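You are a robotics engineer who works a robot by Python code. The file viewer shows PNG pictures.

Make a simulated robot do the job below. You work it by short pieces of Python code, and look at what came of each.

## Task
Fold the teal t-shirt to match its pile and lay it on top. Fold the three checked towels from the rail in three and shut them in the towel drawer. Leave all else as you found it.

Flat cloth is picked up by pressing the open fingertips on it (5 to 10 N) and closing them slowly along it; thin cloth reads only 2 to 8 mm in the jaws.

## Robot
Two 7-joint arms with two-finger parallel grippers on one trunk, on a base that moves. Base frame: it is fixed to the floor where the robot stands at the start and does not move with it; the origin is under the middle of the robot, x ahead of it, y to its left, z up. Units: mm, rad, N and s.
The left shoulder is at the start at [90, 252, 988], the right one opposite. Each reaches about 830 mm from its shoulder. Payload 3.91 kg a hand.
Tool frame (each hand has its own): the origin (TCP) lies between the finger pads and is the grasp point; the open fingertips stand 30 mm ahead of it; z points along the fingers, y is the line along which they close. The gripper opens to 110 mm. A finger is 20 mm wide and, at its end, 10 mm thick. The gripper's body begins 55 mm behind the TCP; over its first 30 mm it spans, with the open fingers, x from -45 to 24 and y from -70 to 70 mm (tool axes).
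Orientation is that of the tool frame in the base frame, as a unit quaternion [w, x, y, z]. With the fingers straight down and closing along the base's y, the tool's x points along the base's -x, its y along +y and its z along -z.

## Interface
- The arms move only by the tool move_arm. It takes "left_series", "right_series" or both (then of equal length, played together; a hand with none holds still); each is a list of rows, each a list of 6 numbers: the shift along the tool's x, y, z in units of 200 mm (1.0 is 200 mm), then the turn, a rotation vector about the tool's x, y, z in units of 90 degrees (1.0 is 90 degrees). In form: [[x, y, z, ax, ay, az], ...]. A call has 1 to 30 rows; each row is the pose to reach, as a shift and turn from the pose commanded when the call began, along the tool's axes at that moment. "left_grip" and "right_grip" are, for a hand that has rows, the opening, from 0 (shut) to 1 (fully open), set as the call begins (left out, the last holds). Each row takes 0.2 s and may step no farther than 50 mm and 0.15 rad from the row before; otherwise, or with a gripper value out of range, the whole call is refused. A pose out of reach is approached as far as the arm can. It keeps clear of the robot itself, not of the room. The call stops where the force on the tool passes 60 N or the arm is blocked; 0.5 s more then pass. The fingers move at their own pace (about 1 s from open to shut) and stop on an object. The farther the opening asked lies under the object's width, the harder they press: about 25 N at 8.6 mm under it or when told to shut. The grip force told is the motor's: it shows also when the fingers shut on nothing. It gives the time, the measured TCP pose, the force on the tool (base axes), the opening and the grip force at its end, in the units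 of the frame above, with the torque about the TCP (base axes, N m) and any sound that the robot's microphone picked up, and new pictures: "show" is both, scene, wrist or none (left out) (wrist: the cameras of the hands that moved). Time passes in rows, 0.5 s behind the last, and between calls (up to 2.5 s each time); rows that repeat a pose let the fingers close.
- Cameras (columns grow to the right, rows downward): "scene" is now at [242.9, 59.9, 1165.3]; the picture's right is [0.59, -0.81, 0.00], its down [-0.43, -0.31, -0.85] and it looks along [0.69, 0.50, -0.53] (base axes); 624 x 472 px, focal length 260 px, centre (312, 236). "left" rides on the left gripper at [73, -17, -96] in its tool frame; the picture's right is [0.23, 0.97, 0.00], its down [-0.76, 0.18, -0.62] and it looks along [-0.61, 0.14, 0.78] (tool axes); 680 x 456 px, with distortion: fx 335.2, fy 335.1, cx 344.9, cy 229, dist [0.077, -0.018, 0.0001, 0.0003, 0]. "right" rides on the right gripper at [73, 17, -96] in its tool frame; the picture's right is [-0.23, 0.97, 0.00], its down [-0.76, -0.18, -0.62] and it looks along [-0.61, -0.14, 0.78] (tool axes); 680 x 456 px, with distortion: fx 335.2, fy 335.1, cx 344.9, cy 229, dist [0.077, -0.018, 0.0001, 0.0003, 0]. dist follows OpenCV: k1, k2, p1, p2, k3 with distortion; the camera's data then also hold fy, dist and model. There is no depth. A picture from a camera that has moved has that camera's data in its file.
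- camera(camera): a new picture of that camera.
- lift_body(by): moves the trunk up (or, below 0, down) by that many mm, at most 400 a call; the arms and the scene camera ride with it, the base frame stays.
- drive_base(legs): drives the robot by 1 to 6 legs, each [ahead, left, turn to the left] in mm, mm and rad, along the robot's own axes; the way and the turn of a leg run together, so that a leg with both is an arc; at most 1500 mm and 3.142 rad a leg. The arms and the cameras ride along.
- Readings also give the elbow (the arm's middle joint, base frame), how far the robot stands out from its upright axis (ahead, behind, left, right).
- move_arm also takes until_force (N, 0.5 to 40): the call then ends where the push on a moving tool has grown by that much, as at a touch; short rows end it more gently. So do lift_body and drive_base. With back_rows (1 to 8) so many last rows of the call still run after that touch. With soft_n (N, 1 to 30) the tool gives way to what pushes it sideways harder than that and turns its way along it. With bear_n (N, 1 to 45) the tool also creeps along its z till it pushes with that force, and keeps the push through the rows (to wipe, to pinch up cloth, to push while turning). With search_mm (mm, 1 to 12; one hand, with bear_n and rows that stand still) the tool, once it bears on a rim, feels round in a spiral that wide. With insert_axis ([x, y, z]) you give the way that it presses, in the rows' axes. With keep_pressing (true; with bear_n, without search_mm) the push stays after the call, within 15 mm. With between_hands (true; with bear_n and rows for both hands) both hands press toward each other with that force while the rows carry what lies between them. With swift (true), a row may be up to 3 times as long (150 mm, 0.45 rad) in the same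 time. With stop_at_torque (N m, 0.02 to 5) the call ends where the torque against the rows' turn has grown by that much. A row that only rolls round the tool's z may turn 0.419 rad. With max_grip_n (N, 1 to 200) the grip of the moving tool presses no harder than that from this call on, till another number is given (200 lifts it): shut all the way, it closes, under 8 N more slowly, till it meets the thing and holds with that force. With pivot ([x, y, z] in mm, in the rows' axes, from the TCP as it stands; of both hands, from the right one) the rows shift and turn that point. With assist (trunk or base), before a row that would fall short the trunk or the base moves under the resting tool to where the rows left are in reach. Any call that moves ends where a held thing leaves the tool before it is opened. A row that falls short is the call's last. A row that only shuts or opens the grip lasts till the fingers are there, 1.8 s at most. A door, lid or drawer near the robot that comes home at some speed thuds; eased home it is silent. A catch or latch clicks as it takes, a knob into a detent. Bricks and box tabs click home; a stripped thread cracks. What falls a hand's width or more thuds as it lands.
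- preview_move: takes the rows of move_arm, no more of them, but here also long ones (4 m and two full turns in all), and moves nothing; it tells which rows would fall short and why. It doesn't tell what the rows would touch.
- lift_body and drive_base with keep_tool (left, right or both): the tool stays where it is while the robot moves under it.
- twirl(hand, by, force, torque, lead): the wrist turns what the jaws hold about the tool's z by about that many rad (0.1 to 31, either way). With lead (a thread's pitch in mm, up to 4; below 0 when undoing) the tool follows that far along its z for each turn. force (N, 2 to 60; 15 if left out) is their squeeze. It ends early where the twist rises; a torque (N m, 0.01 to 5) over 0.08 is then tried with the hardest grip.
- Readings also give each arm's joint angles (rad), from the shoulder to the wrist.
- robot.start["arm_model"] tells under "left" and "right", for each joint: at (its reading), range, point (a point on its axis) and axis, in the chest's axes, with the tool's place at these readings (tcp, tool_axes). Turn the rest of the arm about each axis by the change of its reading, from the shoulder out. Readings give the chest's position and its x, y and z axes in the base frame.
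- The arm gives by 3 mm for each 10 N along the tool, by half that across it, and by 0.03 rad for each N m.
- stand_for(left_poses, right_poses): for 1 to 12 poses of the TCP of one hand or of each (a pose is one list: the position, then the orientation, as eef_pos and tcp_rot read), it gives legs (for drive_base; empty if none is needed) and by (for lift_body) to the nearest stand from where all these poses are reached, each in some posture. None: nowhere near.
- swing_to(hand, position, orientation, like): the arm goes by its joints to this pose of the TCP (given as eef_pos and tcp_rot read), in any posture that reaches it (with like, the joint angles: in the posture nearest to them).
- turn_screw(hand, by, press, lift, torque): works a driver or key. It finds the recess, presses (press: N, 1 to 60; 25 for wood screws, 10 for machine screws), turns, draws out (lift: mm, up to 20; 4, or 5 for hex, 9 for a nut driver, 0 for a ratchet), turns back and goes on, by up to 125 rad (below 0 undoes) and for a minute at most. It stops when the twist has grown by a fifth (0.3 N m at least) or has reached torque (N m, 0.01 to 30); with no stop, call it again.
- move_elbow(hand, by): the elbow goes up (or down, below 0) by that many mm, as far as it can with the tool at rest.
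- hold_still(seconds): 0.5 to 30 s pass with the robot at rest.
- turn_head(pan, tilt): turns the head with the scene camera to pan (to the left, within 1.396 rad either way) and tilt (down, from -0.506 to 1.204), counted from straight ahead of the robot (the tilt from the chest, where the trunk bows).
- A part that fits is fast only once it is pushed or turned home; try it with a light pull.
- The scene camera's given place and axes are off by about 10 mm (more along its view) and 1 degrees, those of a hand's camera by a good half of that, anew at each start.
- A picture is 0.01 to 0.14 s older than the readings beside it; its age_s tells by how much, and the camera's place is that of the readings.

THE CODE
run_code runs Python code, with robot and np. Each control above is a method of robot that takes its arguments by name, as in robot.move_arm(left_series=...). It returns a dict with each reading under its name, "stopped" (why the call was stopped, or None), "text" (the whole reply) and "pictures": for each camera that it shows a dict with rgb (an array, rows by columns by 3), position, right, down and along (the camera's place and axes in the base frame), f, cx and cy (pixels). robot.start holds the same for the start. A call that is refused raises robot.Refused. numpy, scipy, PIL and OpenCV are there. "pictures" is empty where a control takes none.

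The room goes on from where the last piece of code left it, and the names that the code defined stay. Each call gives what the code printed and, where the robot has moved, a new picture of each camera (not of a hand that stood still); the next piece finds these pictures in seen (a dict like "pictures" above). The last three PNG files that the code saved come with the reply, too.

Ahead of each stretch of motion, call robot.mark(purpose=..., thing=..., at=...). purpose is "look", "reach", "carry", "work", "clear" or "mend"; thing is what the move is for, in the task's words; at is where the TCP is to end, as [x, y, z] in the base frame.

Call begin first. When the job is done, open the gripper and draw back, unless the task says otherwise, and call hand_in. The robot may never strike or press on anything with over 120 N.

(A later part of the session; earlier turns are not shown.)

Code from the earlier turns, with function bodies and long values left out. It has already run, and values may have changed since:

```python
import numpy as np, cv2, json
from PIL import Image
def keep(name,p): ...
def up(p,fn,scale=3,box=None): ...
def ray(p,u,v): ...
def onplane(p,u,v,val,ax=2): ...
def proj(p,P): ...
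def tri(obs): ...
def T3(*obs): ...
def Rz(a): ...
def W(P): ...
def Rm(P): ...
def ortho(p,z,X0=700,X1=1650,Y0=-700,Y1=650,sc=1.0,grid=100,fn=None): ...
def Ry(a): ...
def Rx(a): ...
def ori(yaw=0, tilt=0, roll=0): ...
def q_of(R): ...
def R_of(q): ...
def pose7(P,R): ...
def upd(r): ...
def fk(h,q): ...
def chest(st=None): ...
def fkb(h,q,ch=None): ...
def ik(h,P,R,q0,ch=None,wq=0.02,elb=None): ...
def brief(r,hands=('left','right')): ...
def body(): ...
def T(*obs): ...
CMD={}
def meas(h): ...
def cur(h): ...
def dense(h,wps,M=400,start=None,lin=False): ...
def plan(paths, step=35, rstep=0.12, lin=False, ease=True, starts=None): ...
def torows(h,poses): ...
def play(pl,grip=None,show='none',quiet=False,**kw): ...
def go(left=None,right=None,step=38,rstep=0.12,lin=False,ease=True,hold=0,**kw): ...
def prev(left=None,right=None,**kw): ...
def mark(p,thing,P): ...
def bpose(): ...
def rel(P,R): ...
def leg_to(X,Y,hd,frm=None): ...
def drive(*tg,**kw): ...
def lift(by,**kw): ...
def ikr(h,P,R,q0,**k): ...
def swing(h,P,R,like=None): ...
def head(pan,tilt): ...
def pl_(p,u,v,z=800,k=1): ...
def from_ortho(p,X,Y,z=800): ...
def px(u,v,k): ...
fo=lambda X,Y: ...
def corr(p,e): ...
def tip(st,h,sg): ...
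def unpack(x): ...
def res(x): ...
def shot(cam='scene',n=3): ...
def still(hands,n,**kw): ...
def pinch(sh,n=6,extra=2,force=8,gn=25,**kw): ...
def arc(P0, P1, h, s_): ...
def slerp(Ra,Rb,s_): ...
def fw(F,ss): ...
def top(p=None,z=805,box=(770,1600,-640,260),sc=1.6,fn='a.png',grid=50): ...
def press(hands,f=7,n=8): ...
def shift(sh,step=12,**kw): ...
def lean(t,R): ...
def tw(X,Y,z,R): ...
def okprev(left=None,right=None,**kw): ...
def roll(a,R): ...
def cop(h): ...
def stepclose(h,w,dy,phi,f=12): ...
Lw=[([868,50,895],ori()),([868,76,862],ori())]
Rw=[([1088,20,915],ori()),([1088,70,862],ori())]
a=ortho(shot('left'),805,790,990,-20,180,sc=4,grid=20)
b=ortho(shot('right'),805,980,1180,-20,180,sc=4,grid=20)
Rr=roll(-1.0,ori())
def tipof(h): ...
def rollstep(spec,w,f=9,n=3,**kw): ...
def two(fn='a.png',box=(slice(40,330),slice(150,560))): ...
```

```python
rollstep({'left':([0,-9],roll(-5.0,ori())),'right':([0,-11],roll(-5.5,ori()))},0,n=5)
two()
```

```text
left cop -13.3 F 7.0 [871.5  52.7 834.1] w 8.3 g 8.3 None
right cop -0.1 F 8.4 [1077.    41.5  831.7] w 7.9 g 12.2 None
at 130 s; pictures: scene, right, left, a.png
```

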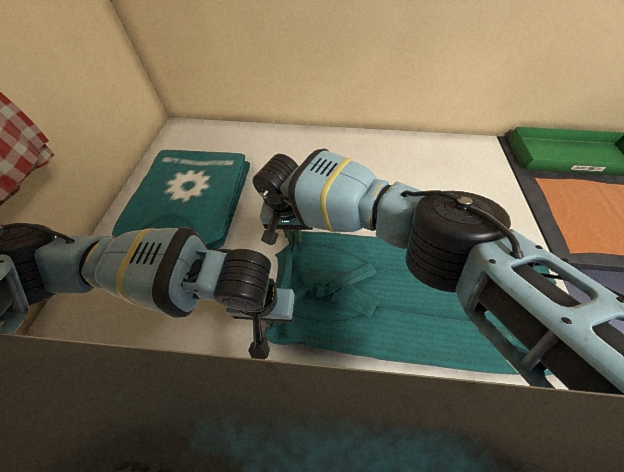

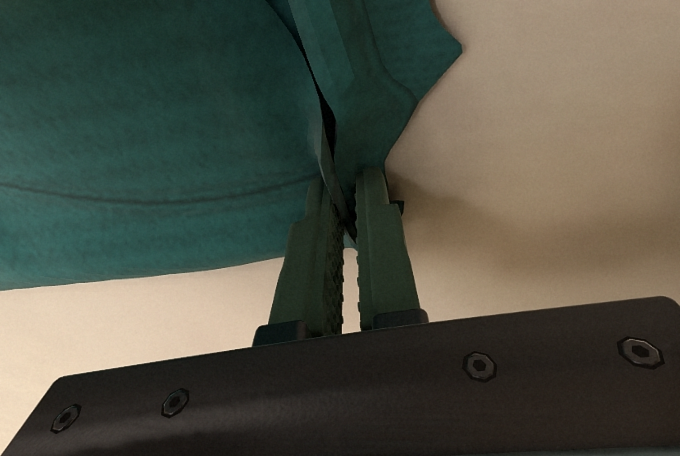

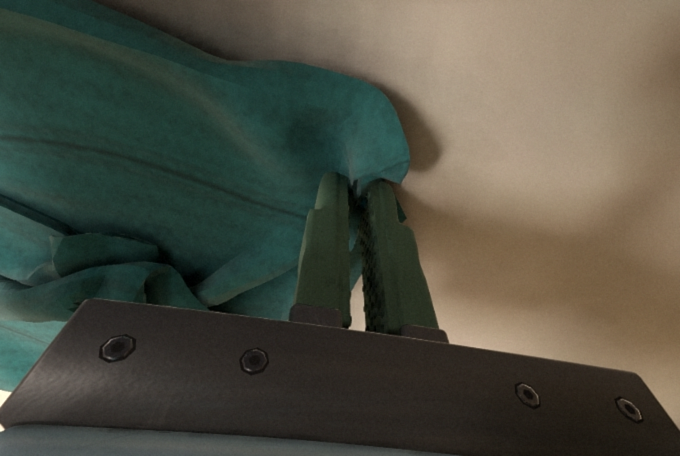

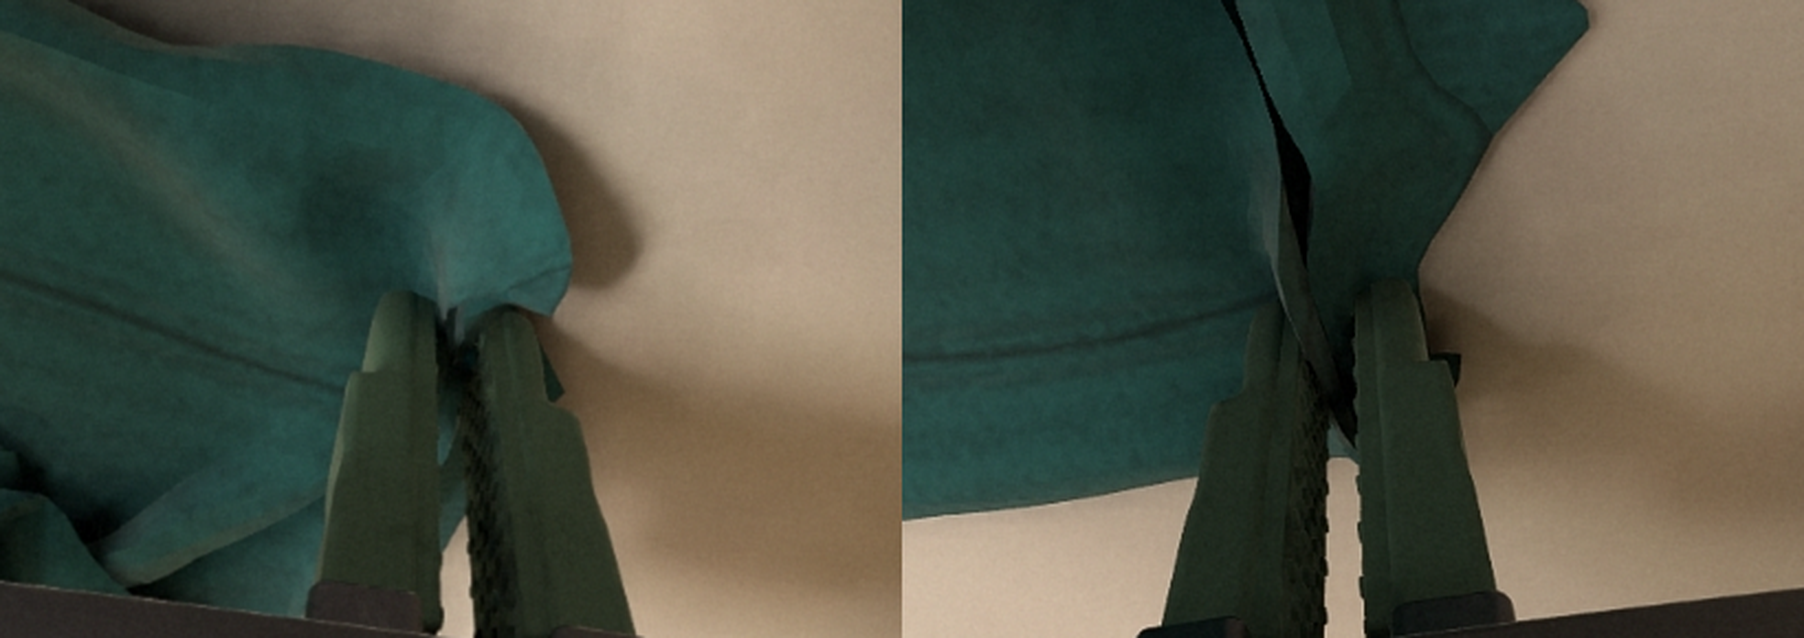

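```python
Lw=[tw(870,35,850,roll(0,ori())),tw(870,10,915,roll(8,ori())),tw(870,-18,975,roll(15,ori()))]
Rw=[tw(1079,24,850,roll(0,ori())),tw(1079,0,915,roll(8,ori())),tw(1079,-28,975,roll(15,ori()))]
okprev(left=Lw,right=Rw)
mark('work','teal t-shirt',[870,-520,850])
r=go(left=Lw,right=Rw,step=22)
up(shot(),'a.png',2.5)
```

```text
t 132.8 stopped: None
  left room [ 870.   -25.2 1000. ] F [ 0.8 -0.1 -0.2] w 6.0 g 2.8 q [ 1.87  0.15 -1.67  2.1   1.61 -1.73  1.95] elb [ 954.  222. 1211.]
  right room [1079.7  -39.4  999.9] F [-1.3 -0.4 -0.4] w 7.4 g 11.3 q [ 1.69  0.27 -1.4   1.51 -1.67  1.43 -1.93] elb [ 945. -365. 1158.]
  ! left joints allow a turn about the tool's z of: [4.887, -1.047]
  ! right joints allow a turn about the tool's z of: [5.236, -1.047]
at 133 s; pictures: scene, right, left, a.png
```

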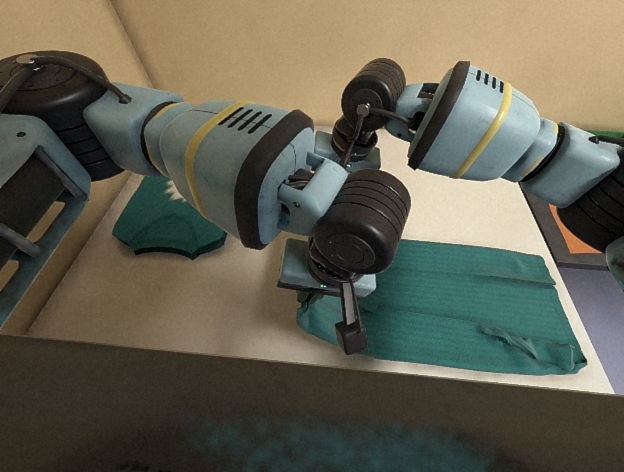

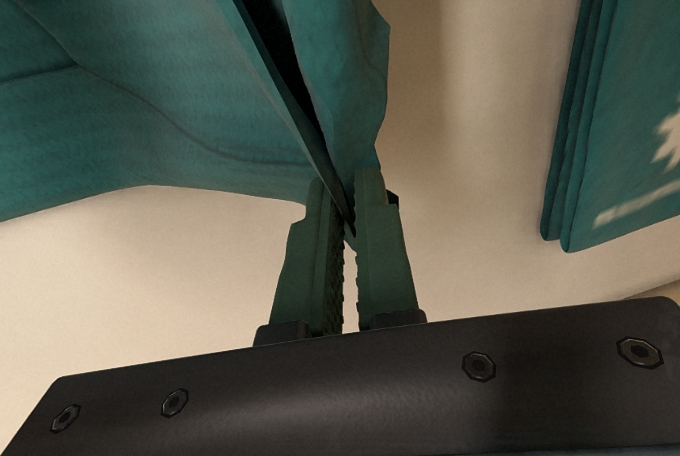

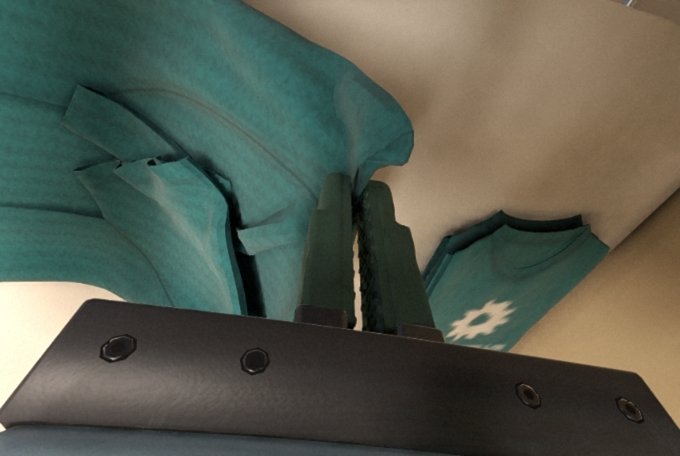

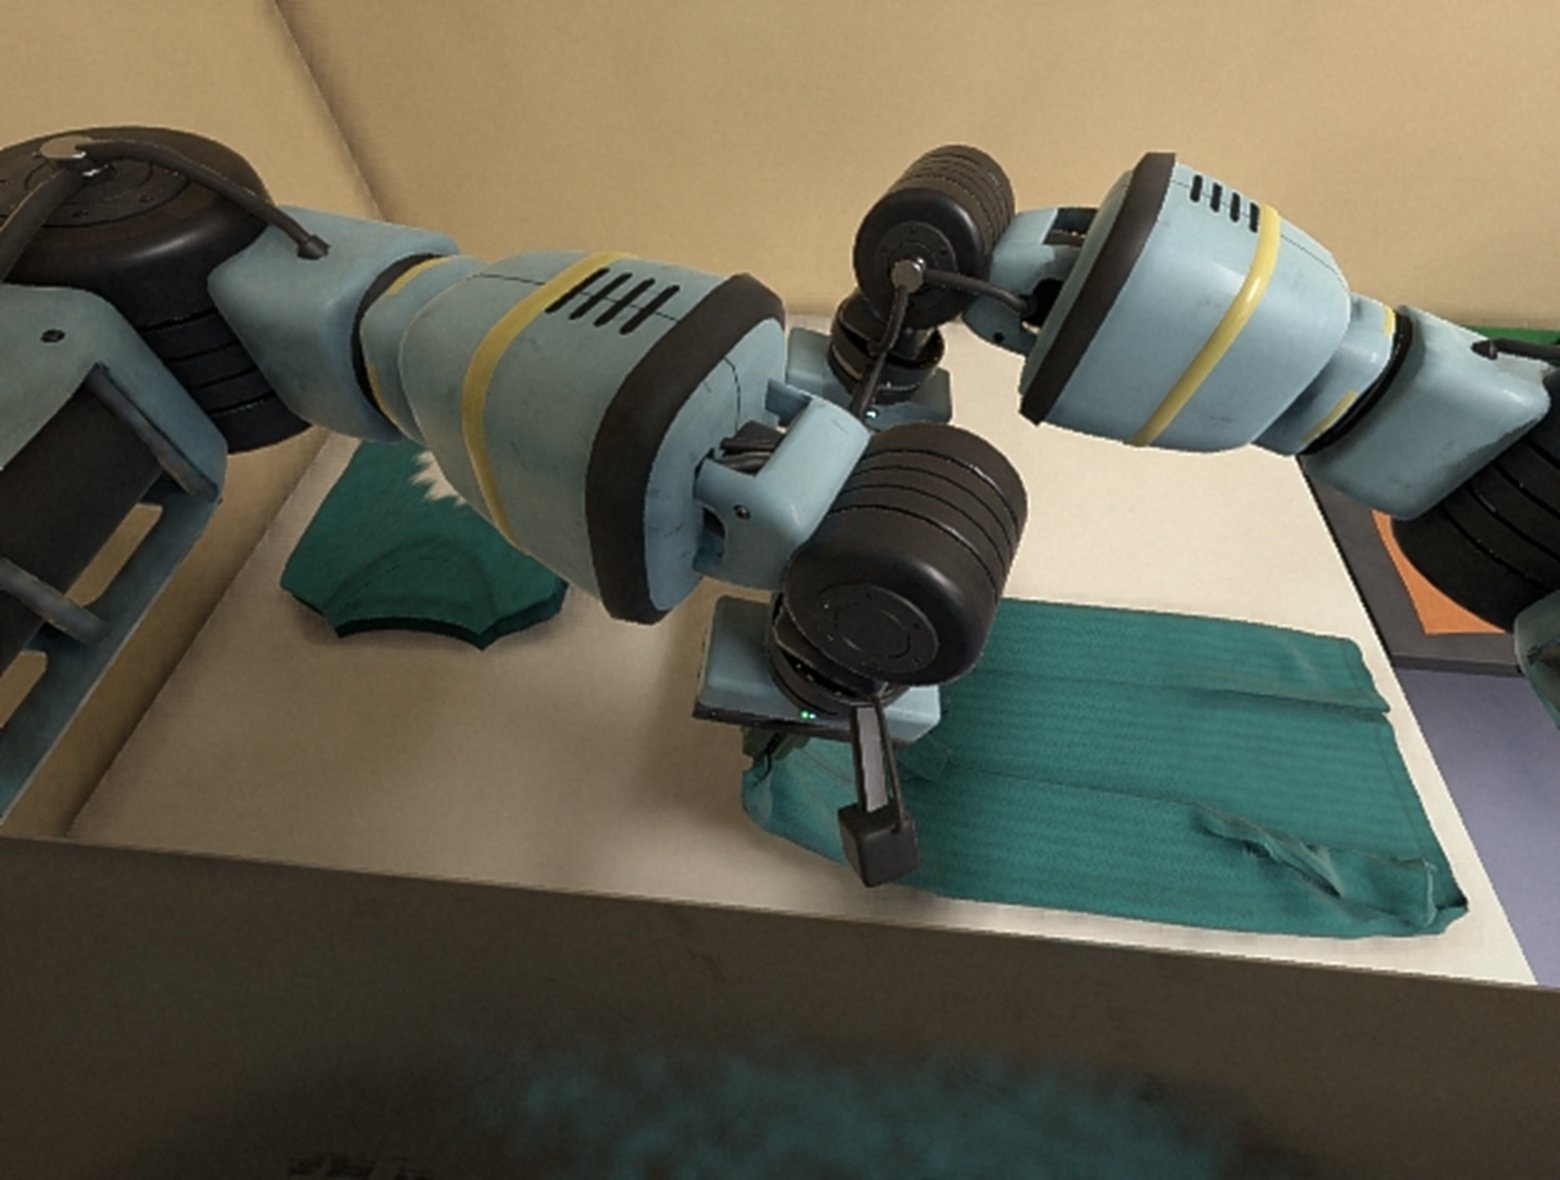

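```python
r=drive((585,-450,0),until_force=15)
p=shot(); up(p,'a.png',2.5)
```

```text
t 141.2 stopped: None
  left room [ 872.9 -424.3  999.8] F [ 0.7 -0.   0.3] w 6.0 g 2.3 q [ 1.87  0.15 -1.67  2.1   1.62 -1.73  1.95] elb [ 957. -176. 1211.]
  right room [1082.7 -437.5  999.6] F [-1.5 -0.7  0.1] w 7.4 g 10.5 q [ 1.69  0.27 -1.4   1.51 -1.67  1.43 -1.93] elb [ 948. -762. 1158.]
base room [ 587. -452.    0.] -0.001 chest [ 605. -450. 1220.] pitch 17.4 out [550.0, 280.0, 340.0, 380.0] [-469.0, 45.0] [0.098, 1.0]
at 141 s; pictures: scene, right, left, a.png
```

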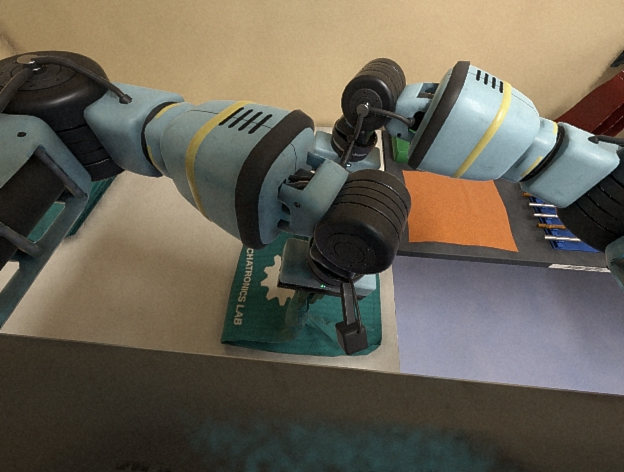

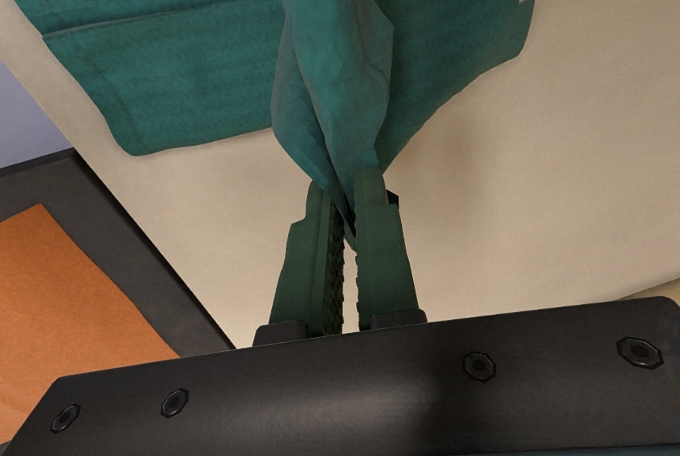

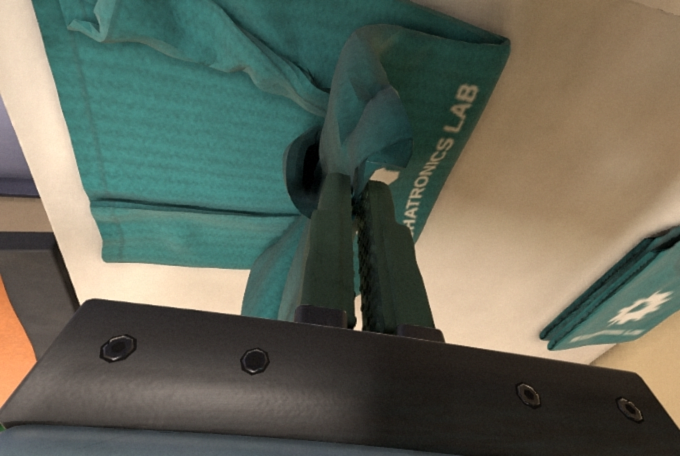

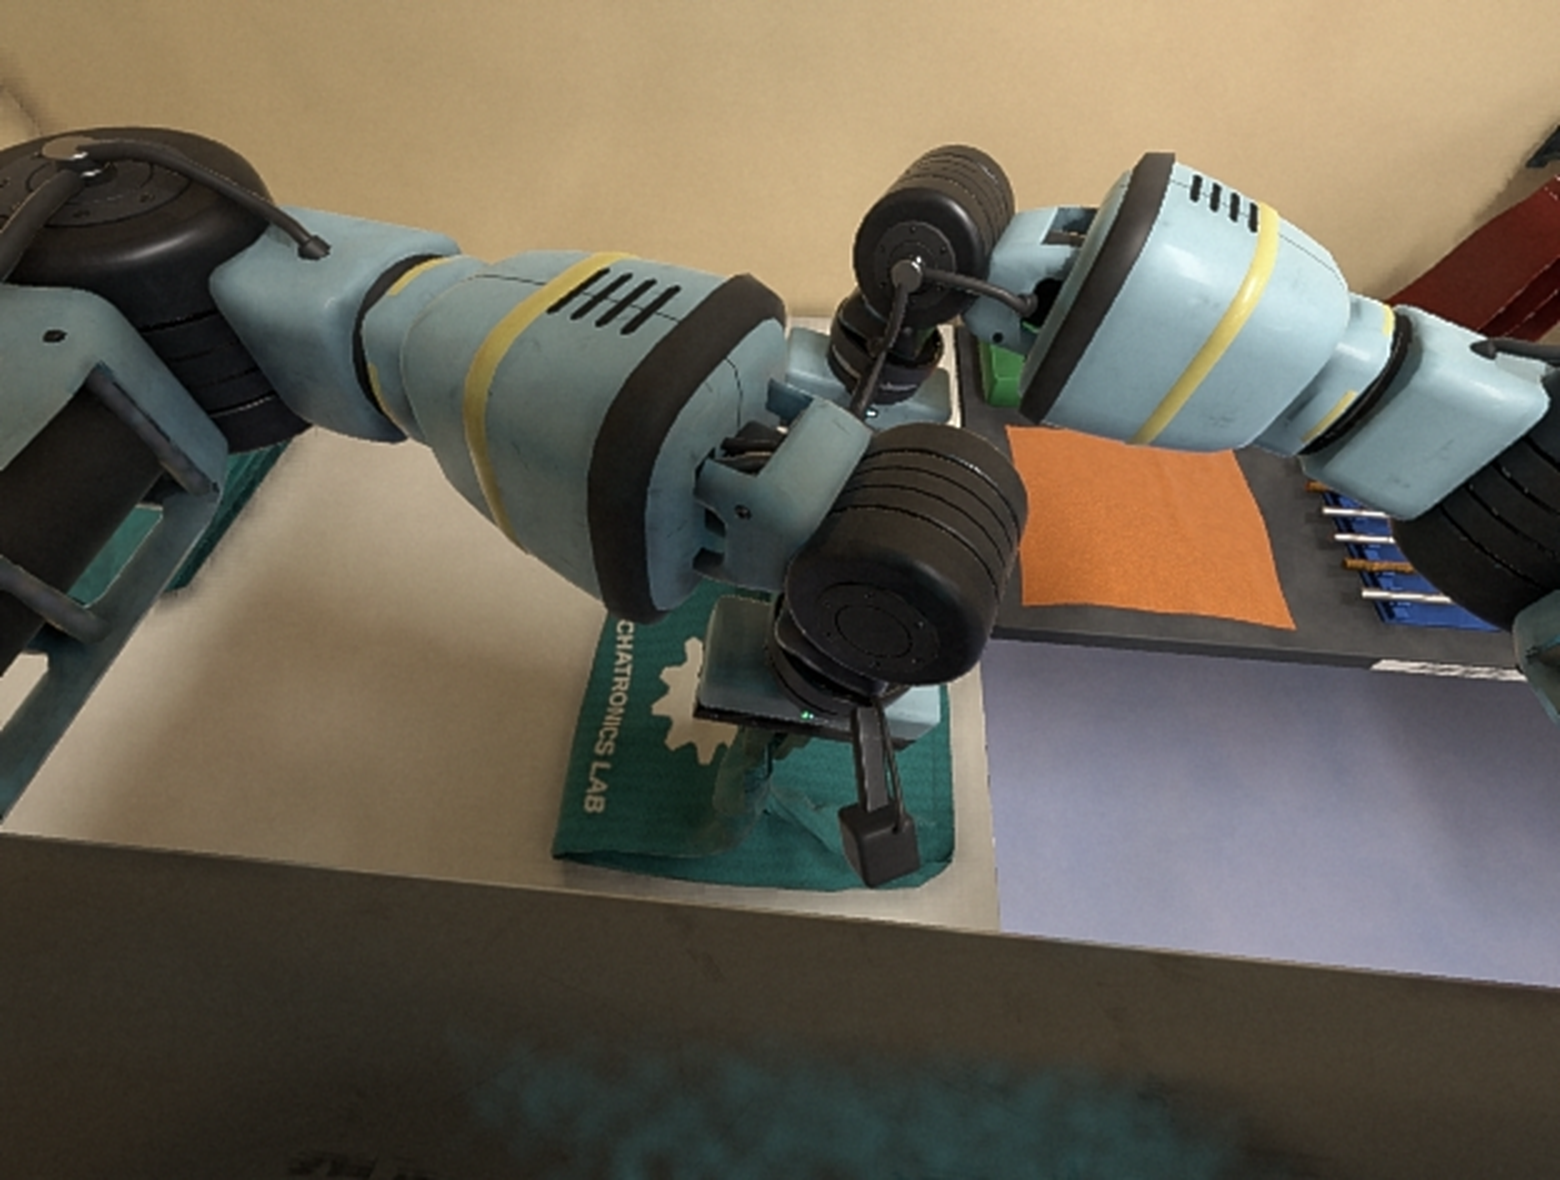

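```python
top(p,box=(760,1200,-680,-100),sc=2,fn='b.png')
Lw=[tw(868,-465,915,roll(28,ori())),tw(866,-492,862,roll(38,ori()))]
Rw=[tw(1081,-472,915,roll(28,ori())),tw(1080,-497,862,roll(38,ori()))]
prev(left=Lw,right=Rw)
```

```text
5 rows: every row is in reach
at 141 s; pictures: scene, b.png
```

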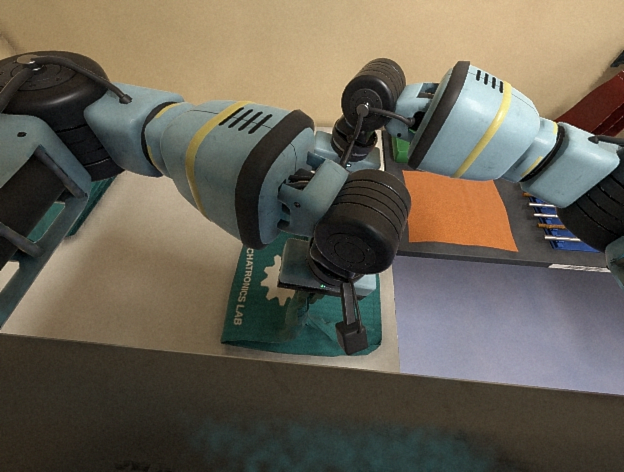

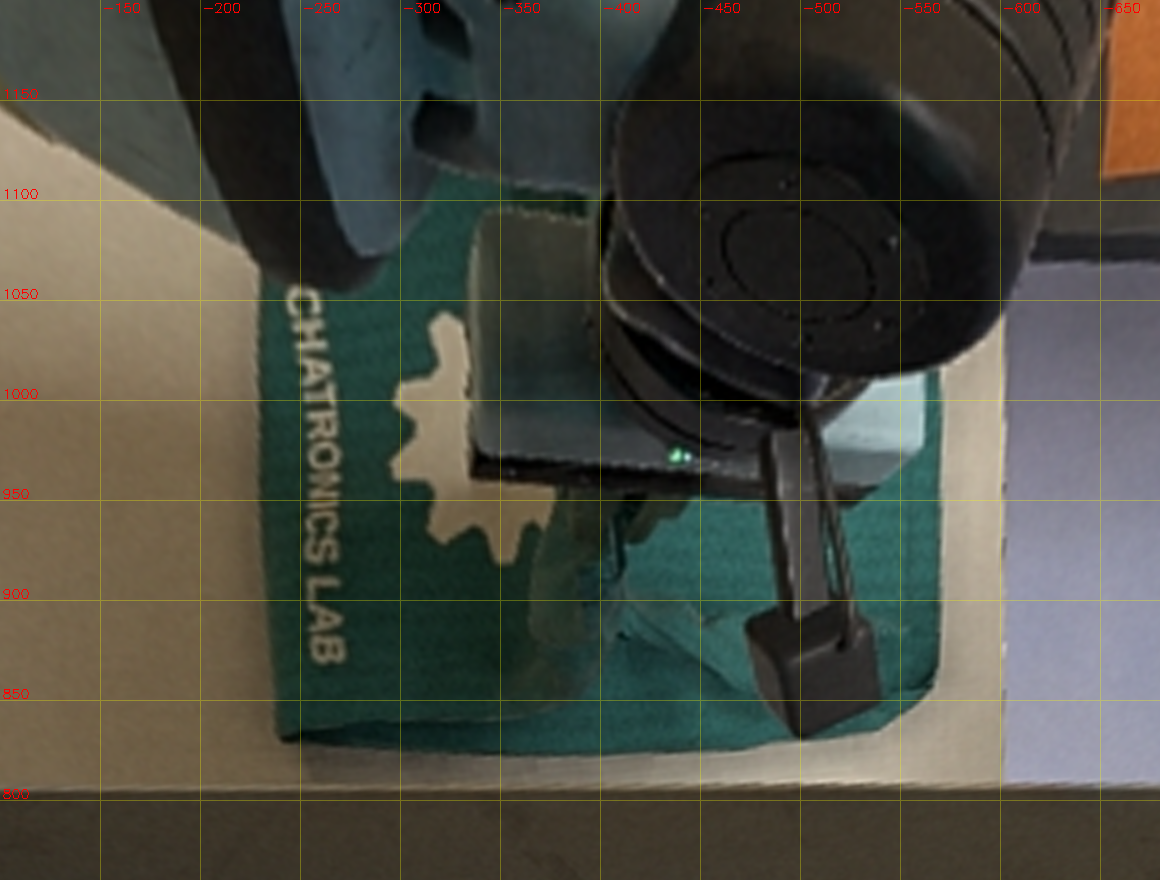

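```python
Lw=[tw(870,-460,918,roll(28,ori())),tw(868,-484,868,roll(38,ori())),tw(867,-492,836,roll(42,ori()))]
Rw=[tw(1081,-477,918,roll(28,ori())),tw(1079,-502,866,roll(38,ori())),tw(1078,-510,832,roll(42,ori()))]
okprev(left=Lw,right=Rw)
r=go(left=Lw,right=Rw,step=20)
p=top(box=(760,1200,-680,-100),sc=2,fn='b.png')
```

```text
Traceback (most recent call last):
  File "code51", line 4, in <module>
    okprev(left=Lw,right=Rw)
    ~~~~~~^^^^^^^^^^^^^^^^^^
  File "code30", line 10, in okprev
    if 'every row is in reach' not in t: raise Exception(t)
                                         ^^^^^^^^^^^^^^^^^^
Exception: left hand would fall short: row 5, 6 (row 5: the arm would meet the robot's body; short by 19.0 mm and 0.052 rad; no clear posture reaches the last pose from here; it does with the base -71.0 mm ahead and -71.0 to the left; it does with the tool turned by [-0.262, -0.052, 0.0] rad about the base axes; with assist the robot looks for a place from which the rows are in reach)
at 141 s; pictures: scene
```

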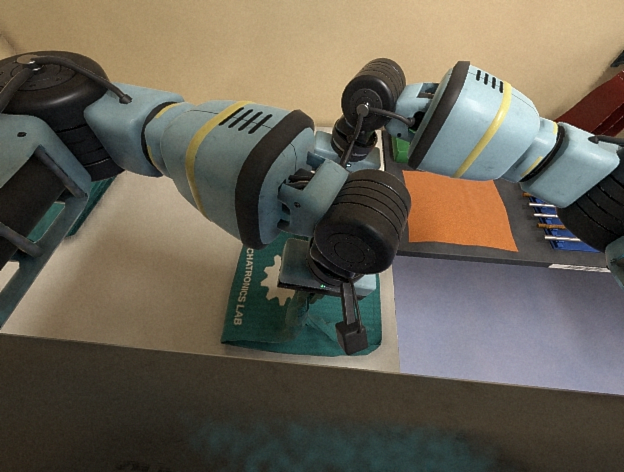

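```python
r=drive((580,-580,0),keep_tool='both')
okprev(left=Lw,right=Rw)
r=go(left=Lw,right=Rw,step=20)
p=top(box=(760,1200,-680,-100),sc=2,fn='b.png')
```

```text
t 144.5 stopped: None
  left room [ 873.1 -422.1 1000. ] F [0.7 0.4 0.1] w 6.0 g 2.2 q [ 1.89  0.58 -1.7   2.37  1.55 -1.73  1.79] elb [ 911. -166. 1214.]
  right room [1082.2 -435.3  999.9] F [-1.9  0.  -0.3] w 7.4 g 11.2 q [ 1.72 -0.12 -1.42  1.09 -1.68  1.4  -1.96] elb [ 940. -759. 1168.]
base room [ 581. -572.    0.] 0.002 chest [ 598. -576. 1220.] pitch 17.4 out [560.0, 280.0, 480.0, 310.0] [-469.0, 45.0] [0.098, 1.0]
t 147.4 stopped: None
  left room [ 867.6 -512.2  858.8] F [ 0.8 -0.3  0.7] w 6.0 g 2.6 q [ 1.7  -0.08 -2.1   1.75  1.54 -1.8   1.91] elb [ 939. -376. 1144.]
  right room [1077.9 -530.9  854.9] F [-1.2 -0.6  1.3] w 7.1 g 9.6 q [ 1.28  0.3  -1.33  1.35 -1.65  0.9  -2.34] elb [ 891. -900. 1038.]
  ! left joints allow a turn about the tool's z of: [4.887, -1.047]
  ! right joints allow a turn about the tool's z of: [5.411, -0.524]
at 147 s; pictures: scene, right, left, b.png
```

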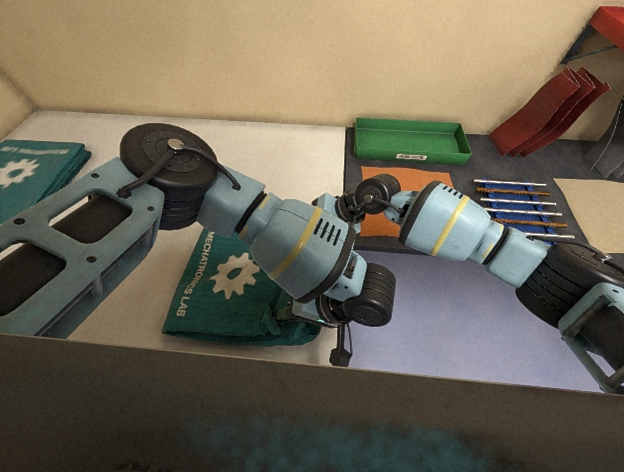

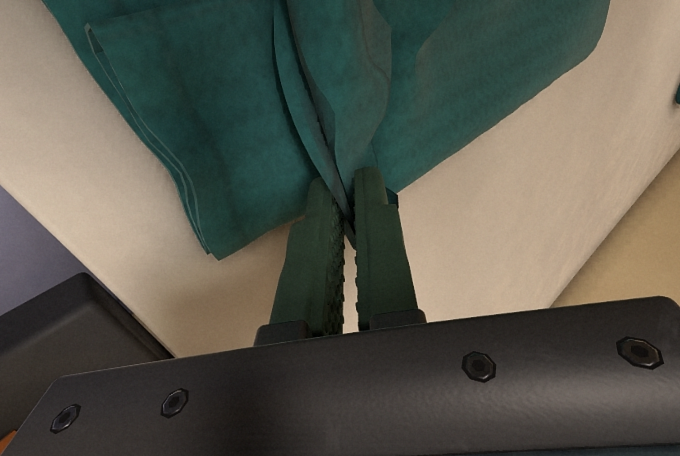

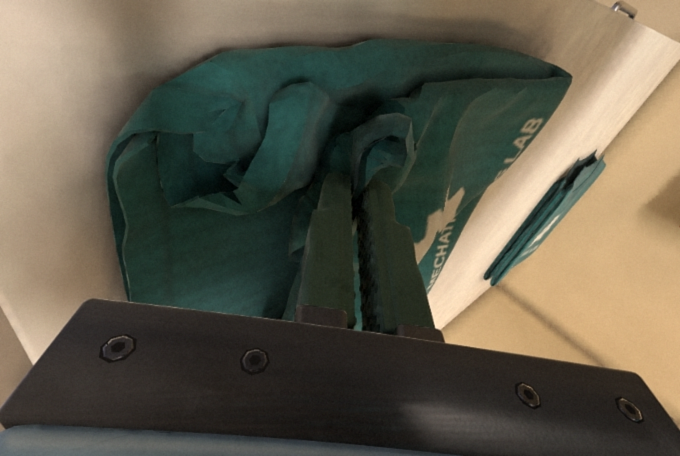

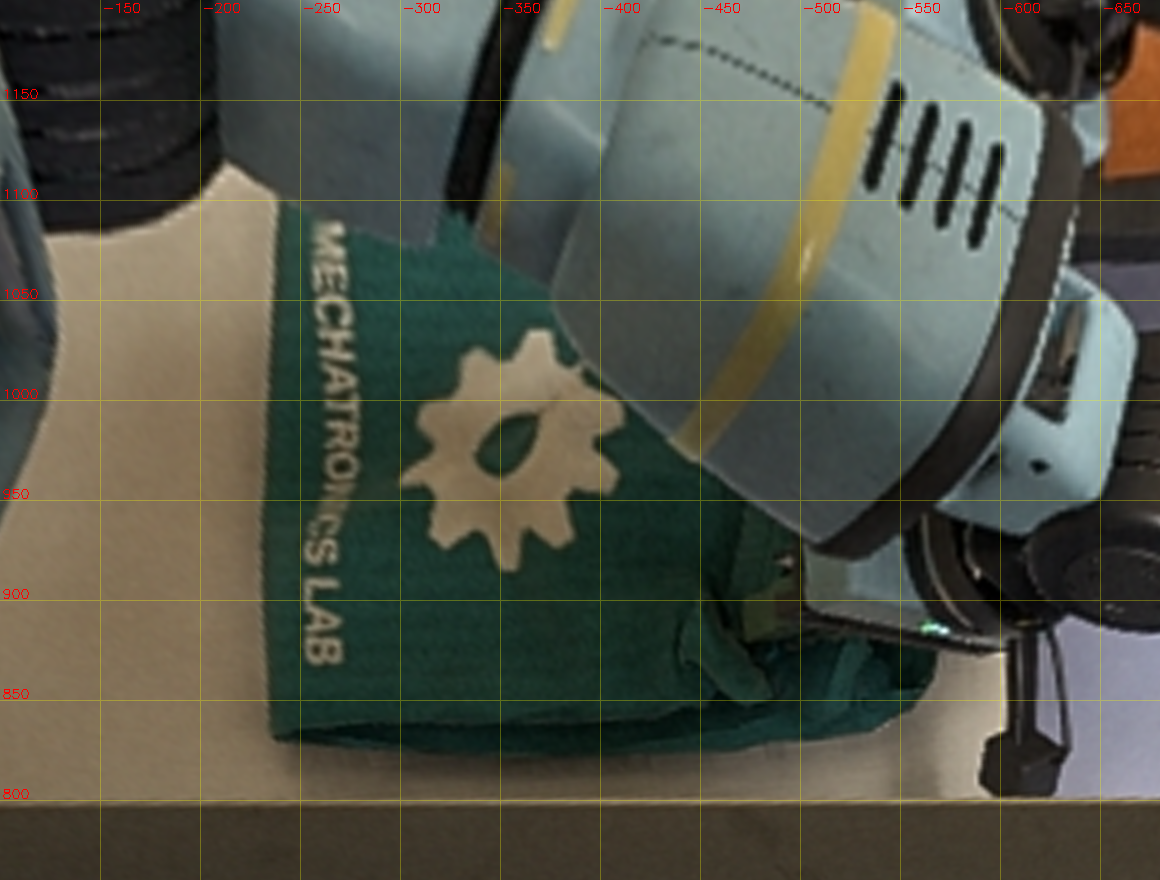

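```python
Lw=[tw(866,-490,862,roll(42,ori())),tw(864,-510,862,roll(44,ori()))]
Rw=[tw(1079,-512,848,roll(42,ori())),tw(1080,-526,848,roll(44,ori()))]
okprev(left=Lw,right=Rw,step=12)
r=go(left=Lw,right=Rw,step=12)
p=top(box=(760,1200,-680,-100),sc=2,fn='b.png')
```

```text
t 148.9 stopped: None
  left room [ 864.2 -531.   884.2] F [1.1 0.1 0. ] w 6.0 g 2.5 q [ 1.79 -0.16 -2.1   1.73  1.66 -1.8   1.92] elb [ 938. -404. 1171.]
  right room [1080.2 -547.1  870. ] F [-2.5 -0.4  0.9] w 7.1 g 10.1 q [ 1.28  0.36 -1.3   1.4  -1.6   0.91 -2.36] elb [ 888. -918. 1041.]
  ! left joints allow a turn about the tool's z of: [4.887, -1.047]
  ! right joints allow a turn about the tool's z of: [5.411, -0.524]
at 149 s; pictures: scene, right, left, b.png
```

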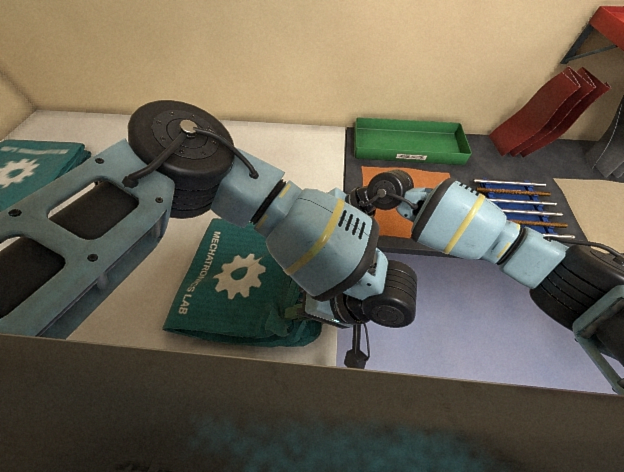

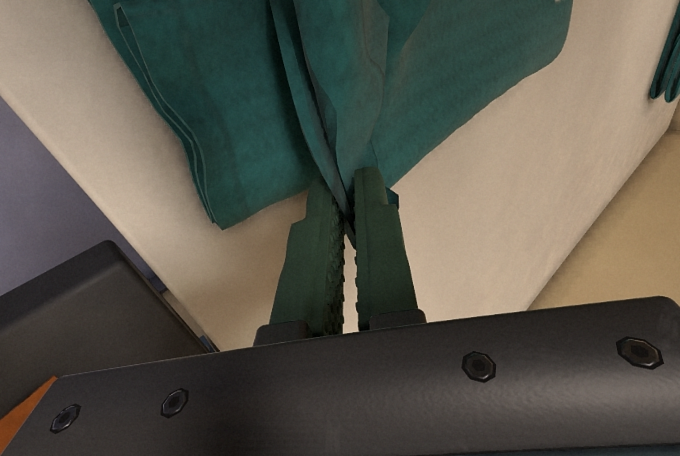

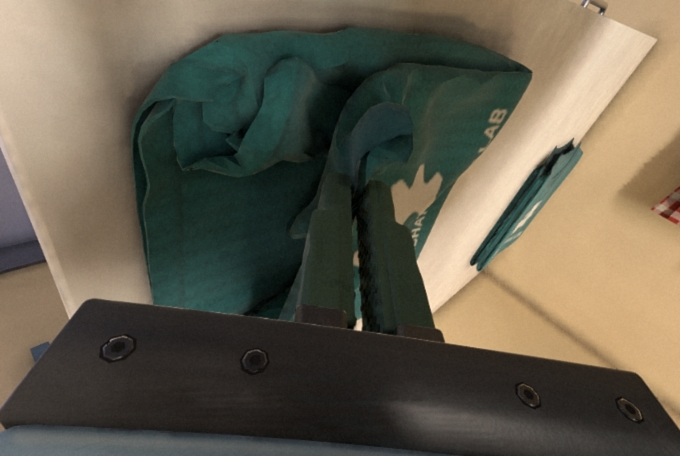

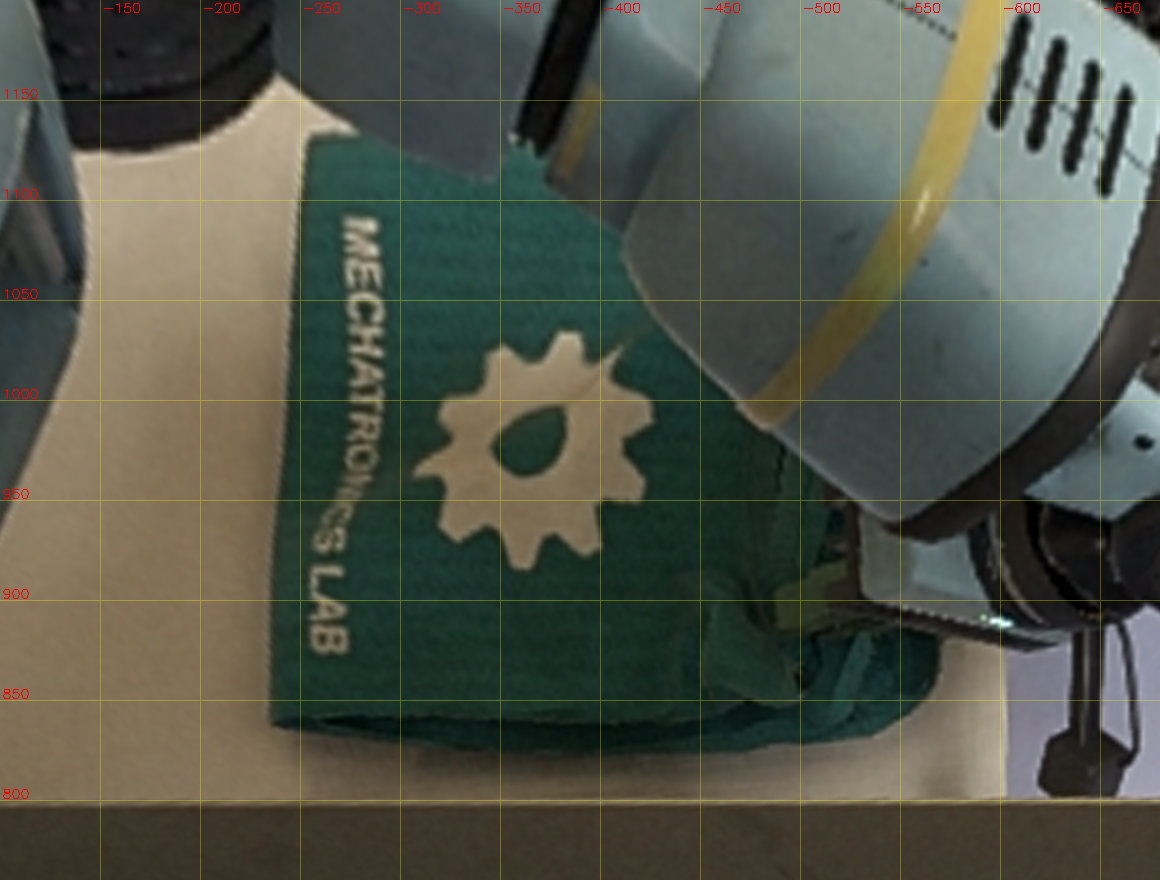

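```python
print(pl_(shot('right'),222,229,806))
Lw=[tw(862,-534,858,roll(42,ori()))]
Rw=[tw(1080,-526,842,roll(44,ori()))]
okprev(left=Lw,right=Rw,step=12)
r=go(left=Lw,right=Rw,step=10)
p=top(box=(760,1200,-680,-100),sc=2,fn='b.png'); two()
```

```text
[1093.9 -572.8  806. ]
t 150.1 stopped: None
  left room [ 861.9 -554.8  880.4] F [1.2 0.8 0. ] w 6.0 g 2.4 q [ 1.77 -0.21 -2.08  1.67  1.66 -1.79  1.91] elb [ 933. -419. 1165.]
  right room [1079.6 -547.   864. ] F [-1.9 -1.   1.2] w 7.1 g 10.1 q [ 1.27  0.36 -1.3   1.39 -1.6   0.9  -2.37] elb [ 887. -917. 1038.]
  ! left joints allow a turn about the tool's z of: [4.887, -1.047]
  ! right joints allow a turn about the tool's z of: [5.411, -0.524]
at 150 s; pictures: scene, right, left, b.png, a.png
```

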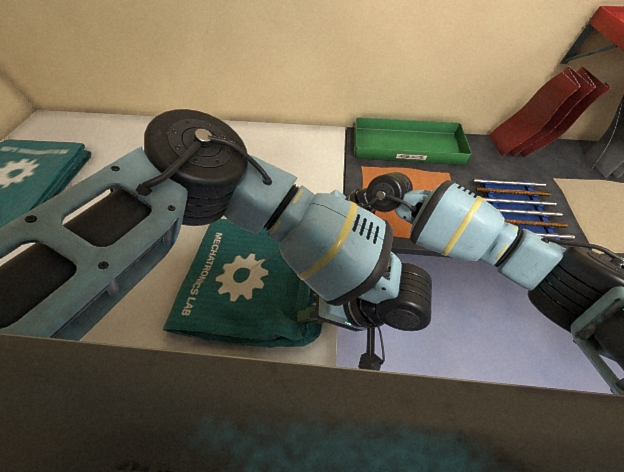

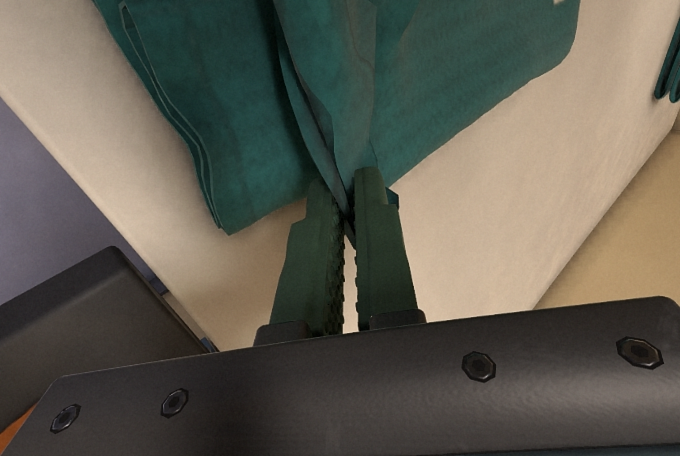

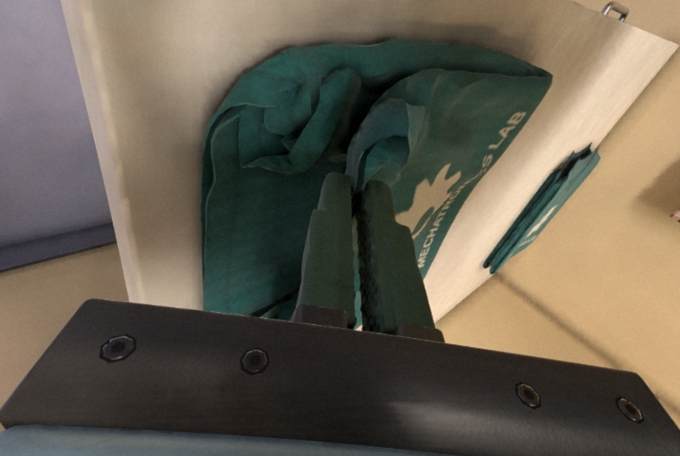

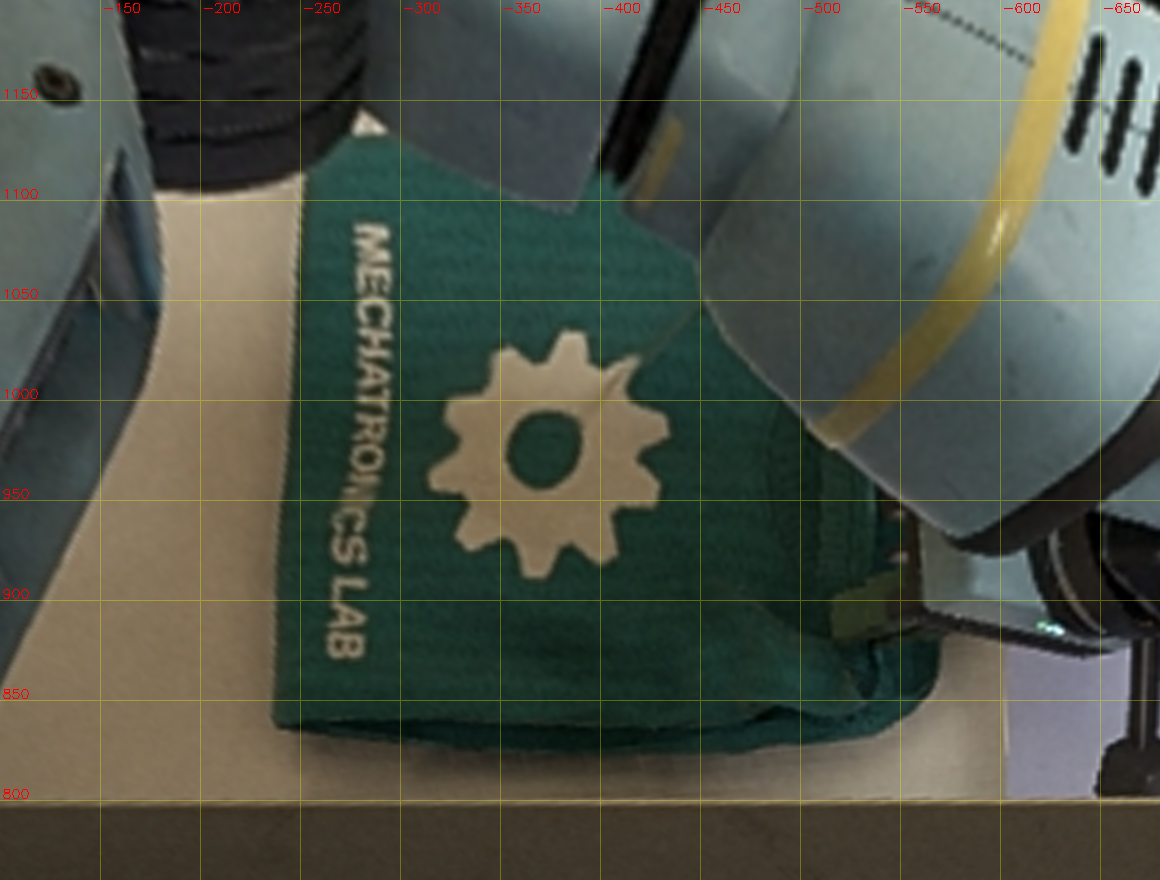

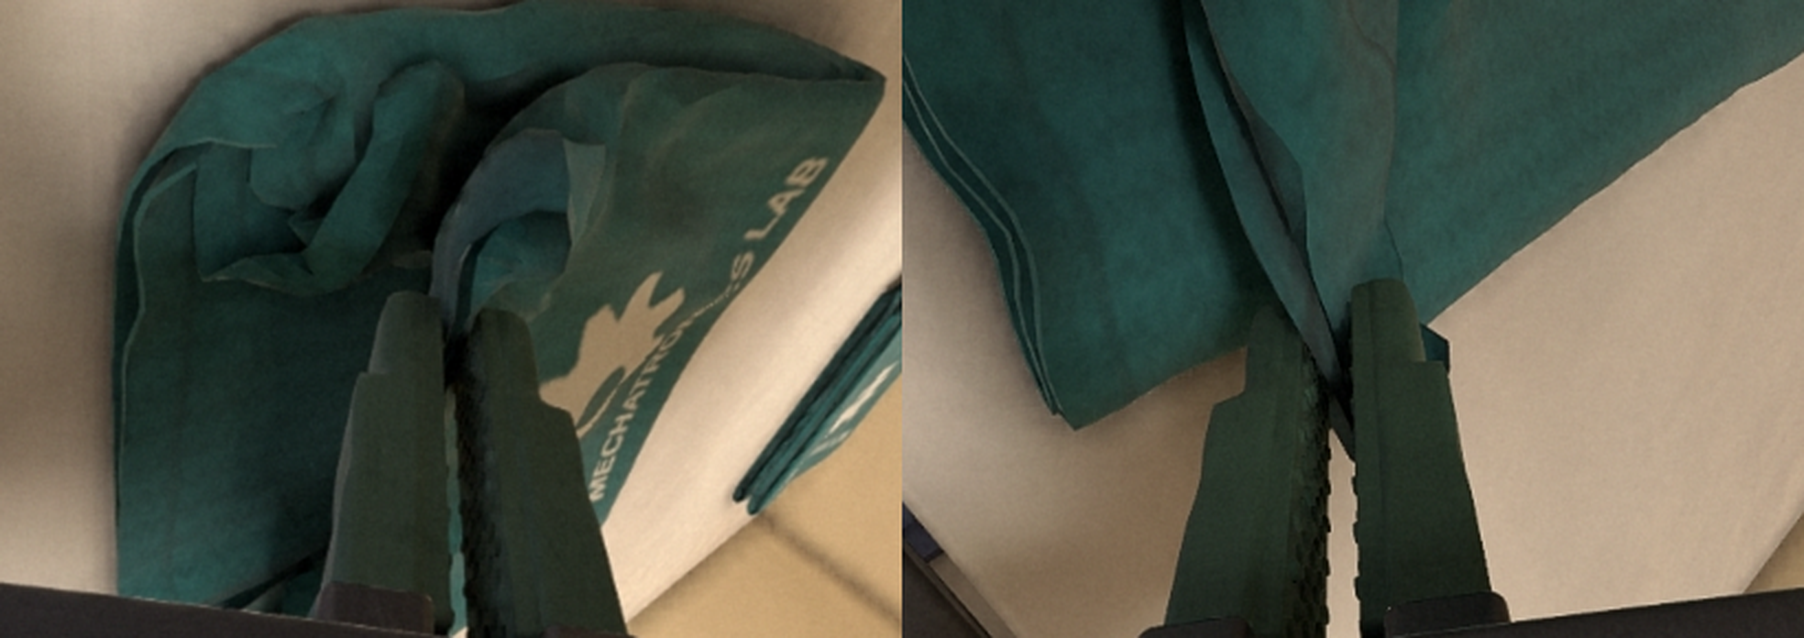

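```python
r=go(left=[tw(862,-543,853,roll(40,ori()))],right=[tw(1080,-527,836,roll(42,ori()))],step=10,quiet=True)
mark('clear','teal t-shirt',[862,-600,900])
Lw=[tw(862,-556,851,roll(32,ori())),tw(862,-585,848,roll(20,ori())),tw(862,-612,856,roll(12,ori()))]
Rw=[tw(1080,-540,835,roll(32,ori())),tw(1080,-570,834,roll(20,ori())),tw(1080,-600,842,roll(12,ori()))]
okprev(left=Lw,right=Rw,step=12)
r=go(left=Lw,right=Rw,step=12,grip=30,ease=False,quiet=True)
Lw=[tw(862,-612,905,roll(5,ori())),([880,-420,975],ori()),([900,-160,960],ori())]
Rw=[tw(1080,-610,895,roll(5,ori())),([1080,-640,950],ori()),([1070,-680,950],ori())]
okprev(left=Lw,right=Rw)
r=go(left=Lw,right=Rw,grip=110)
p=top(box=(760,1200,-680,-100),sc=2,fn='b.png',z=815); up(p,'a.png',6,(130,190,370,380))
```

```text
t 156.9 stopped: None
  left room [ 899.8 -160.1  960.1] F [-0.1  0.1  0.4] w 110.0 g 0.0 q [ 1.96  1.57 -1.88  2.24  1.43 -1.4   0.69] elb [ 647.    8. 1207.]
  right room [1070.  -679.9  951.1] F [-0.4  0.2 -0.6] w 110.0 g 0.0 q [ 1.68  0.46 -1.52  1.63 -1.75  1.55 -1.98] elb [ 922. -950. 1154.]
  ! left joints allow a turn about the tool's z of: [3.665, -2.269]
  ! right joints allow a turn about the tool's z of: [5.061, -1.047]
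at 157 s; pictures: scene, right, left, b.png, a.png
```

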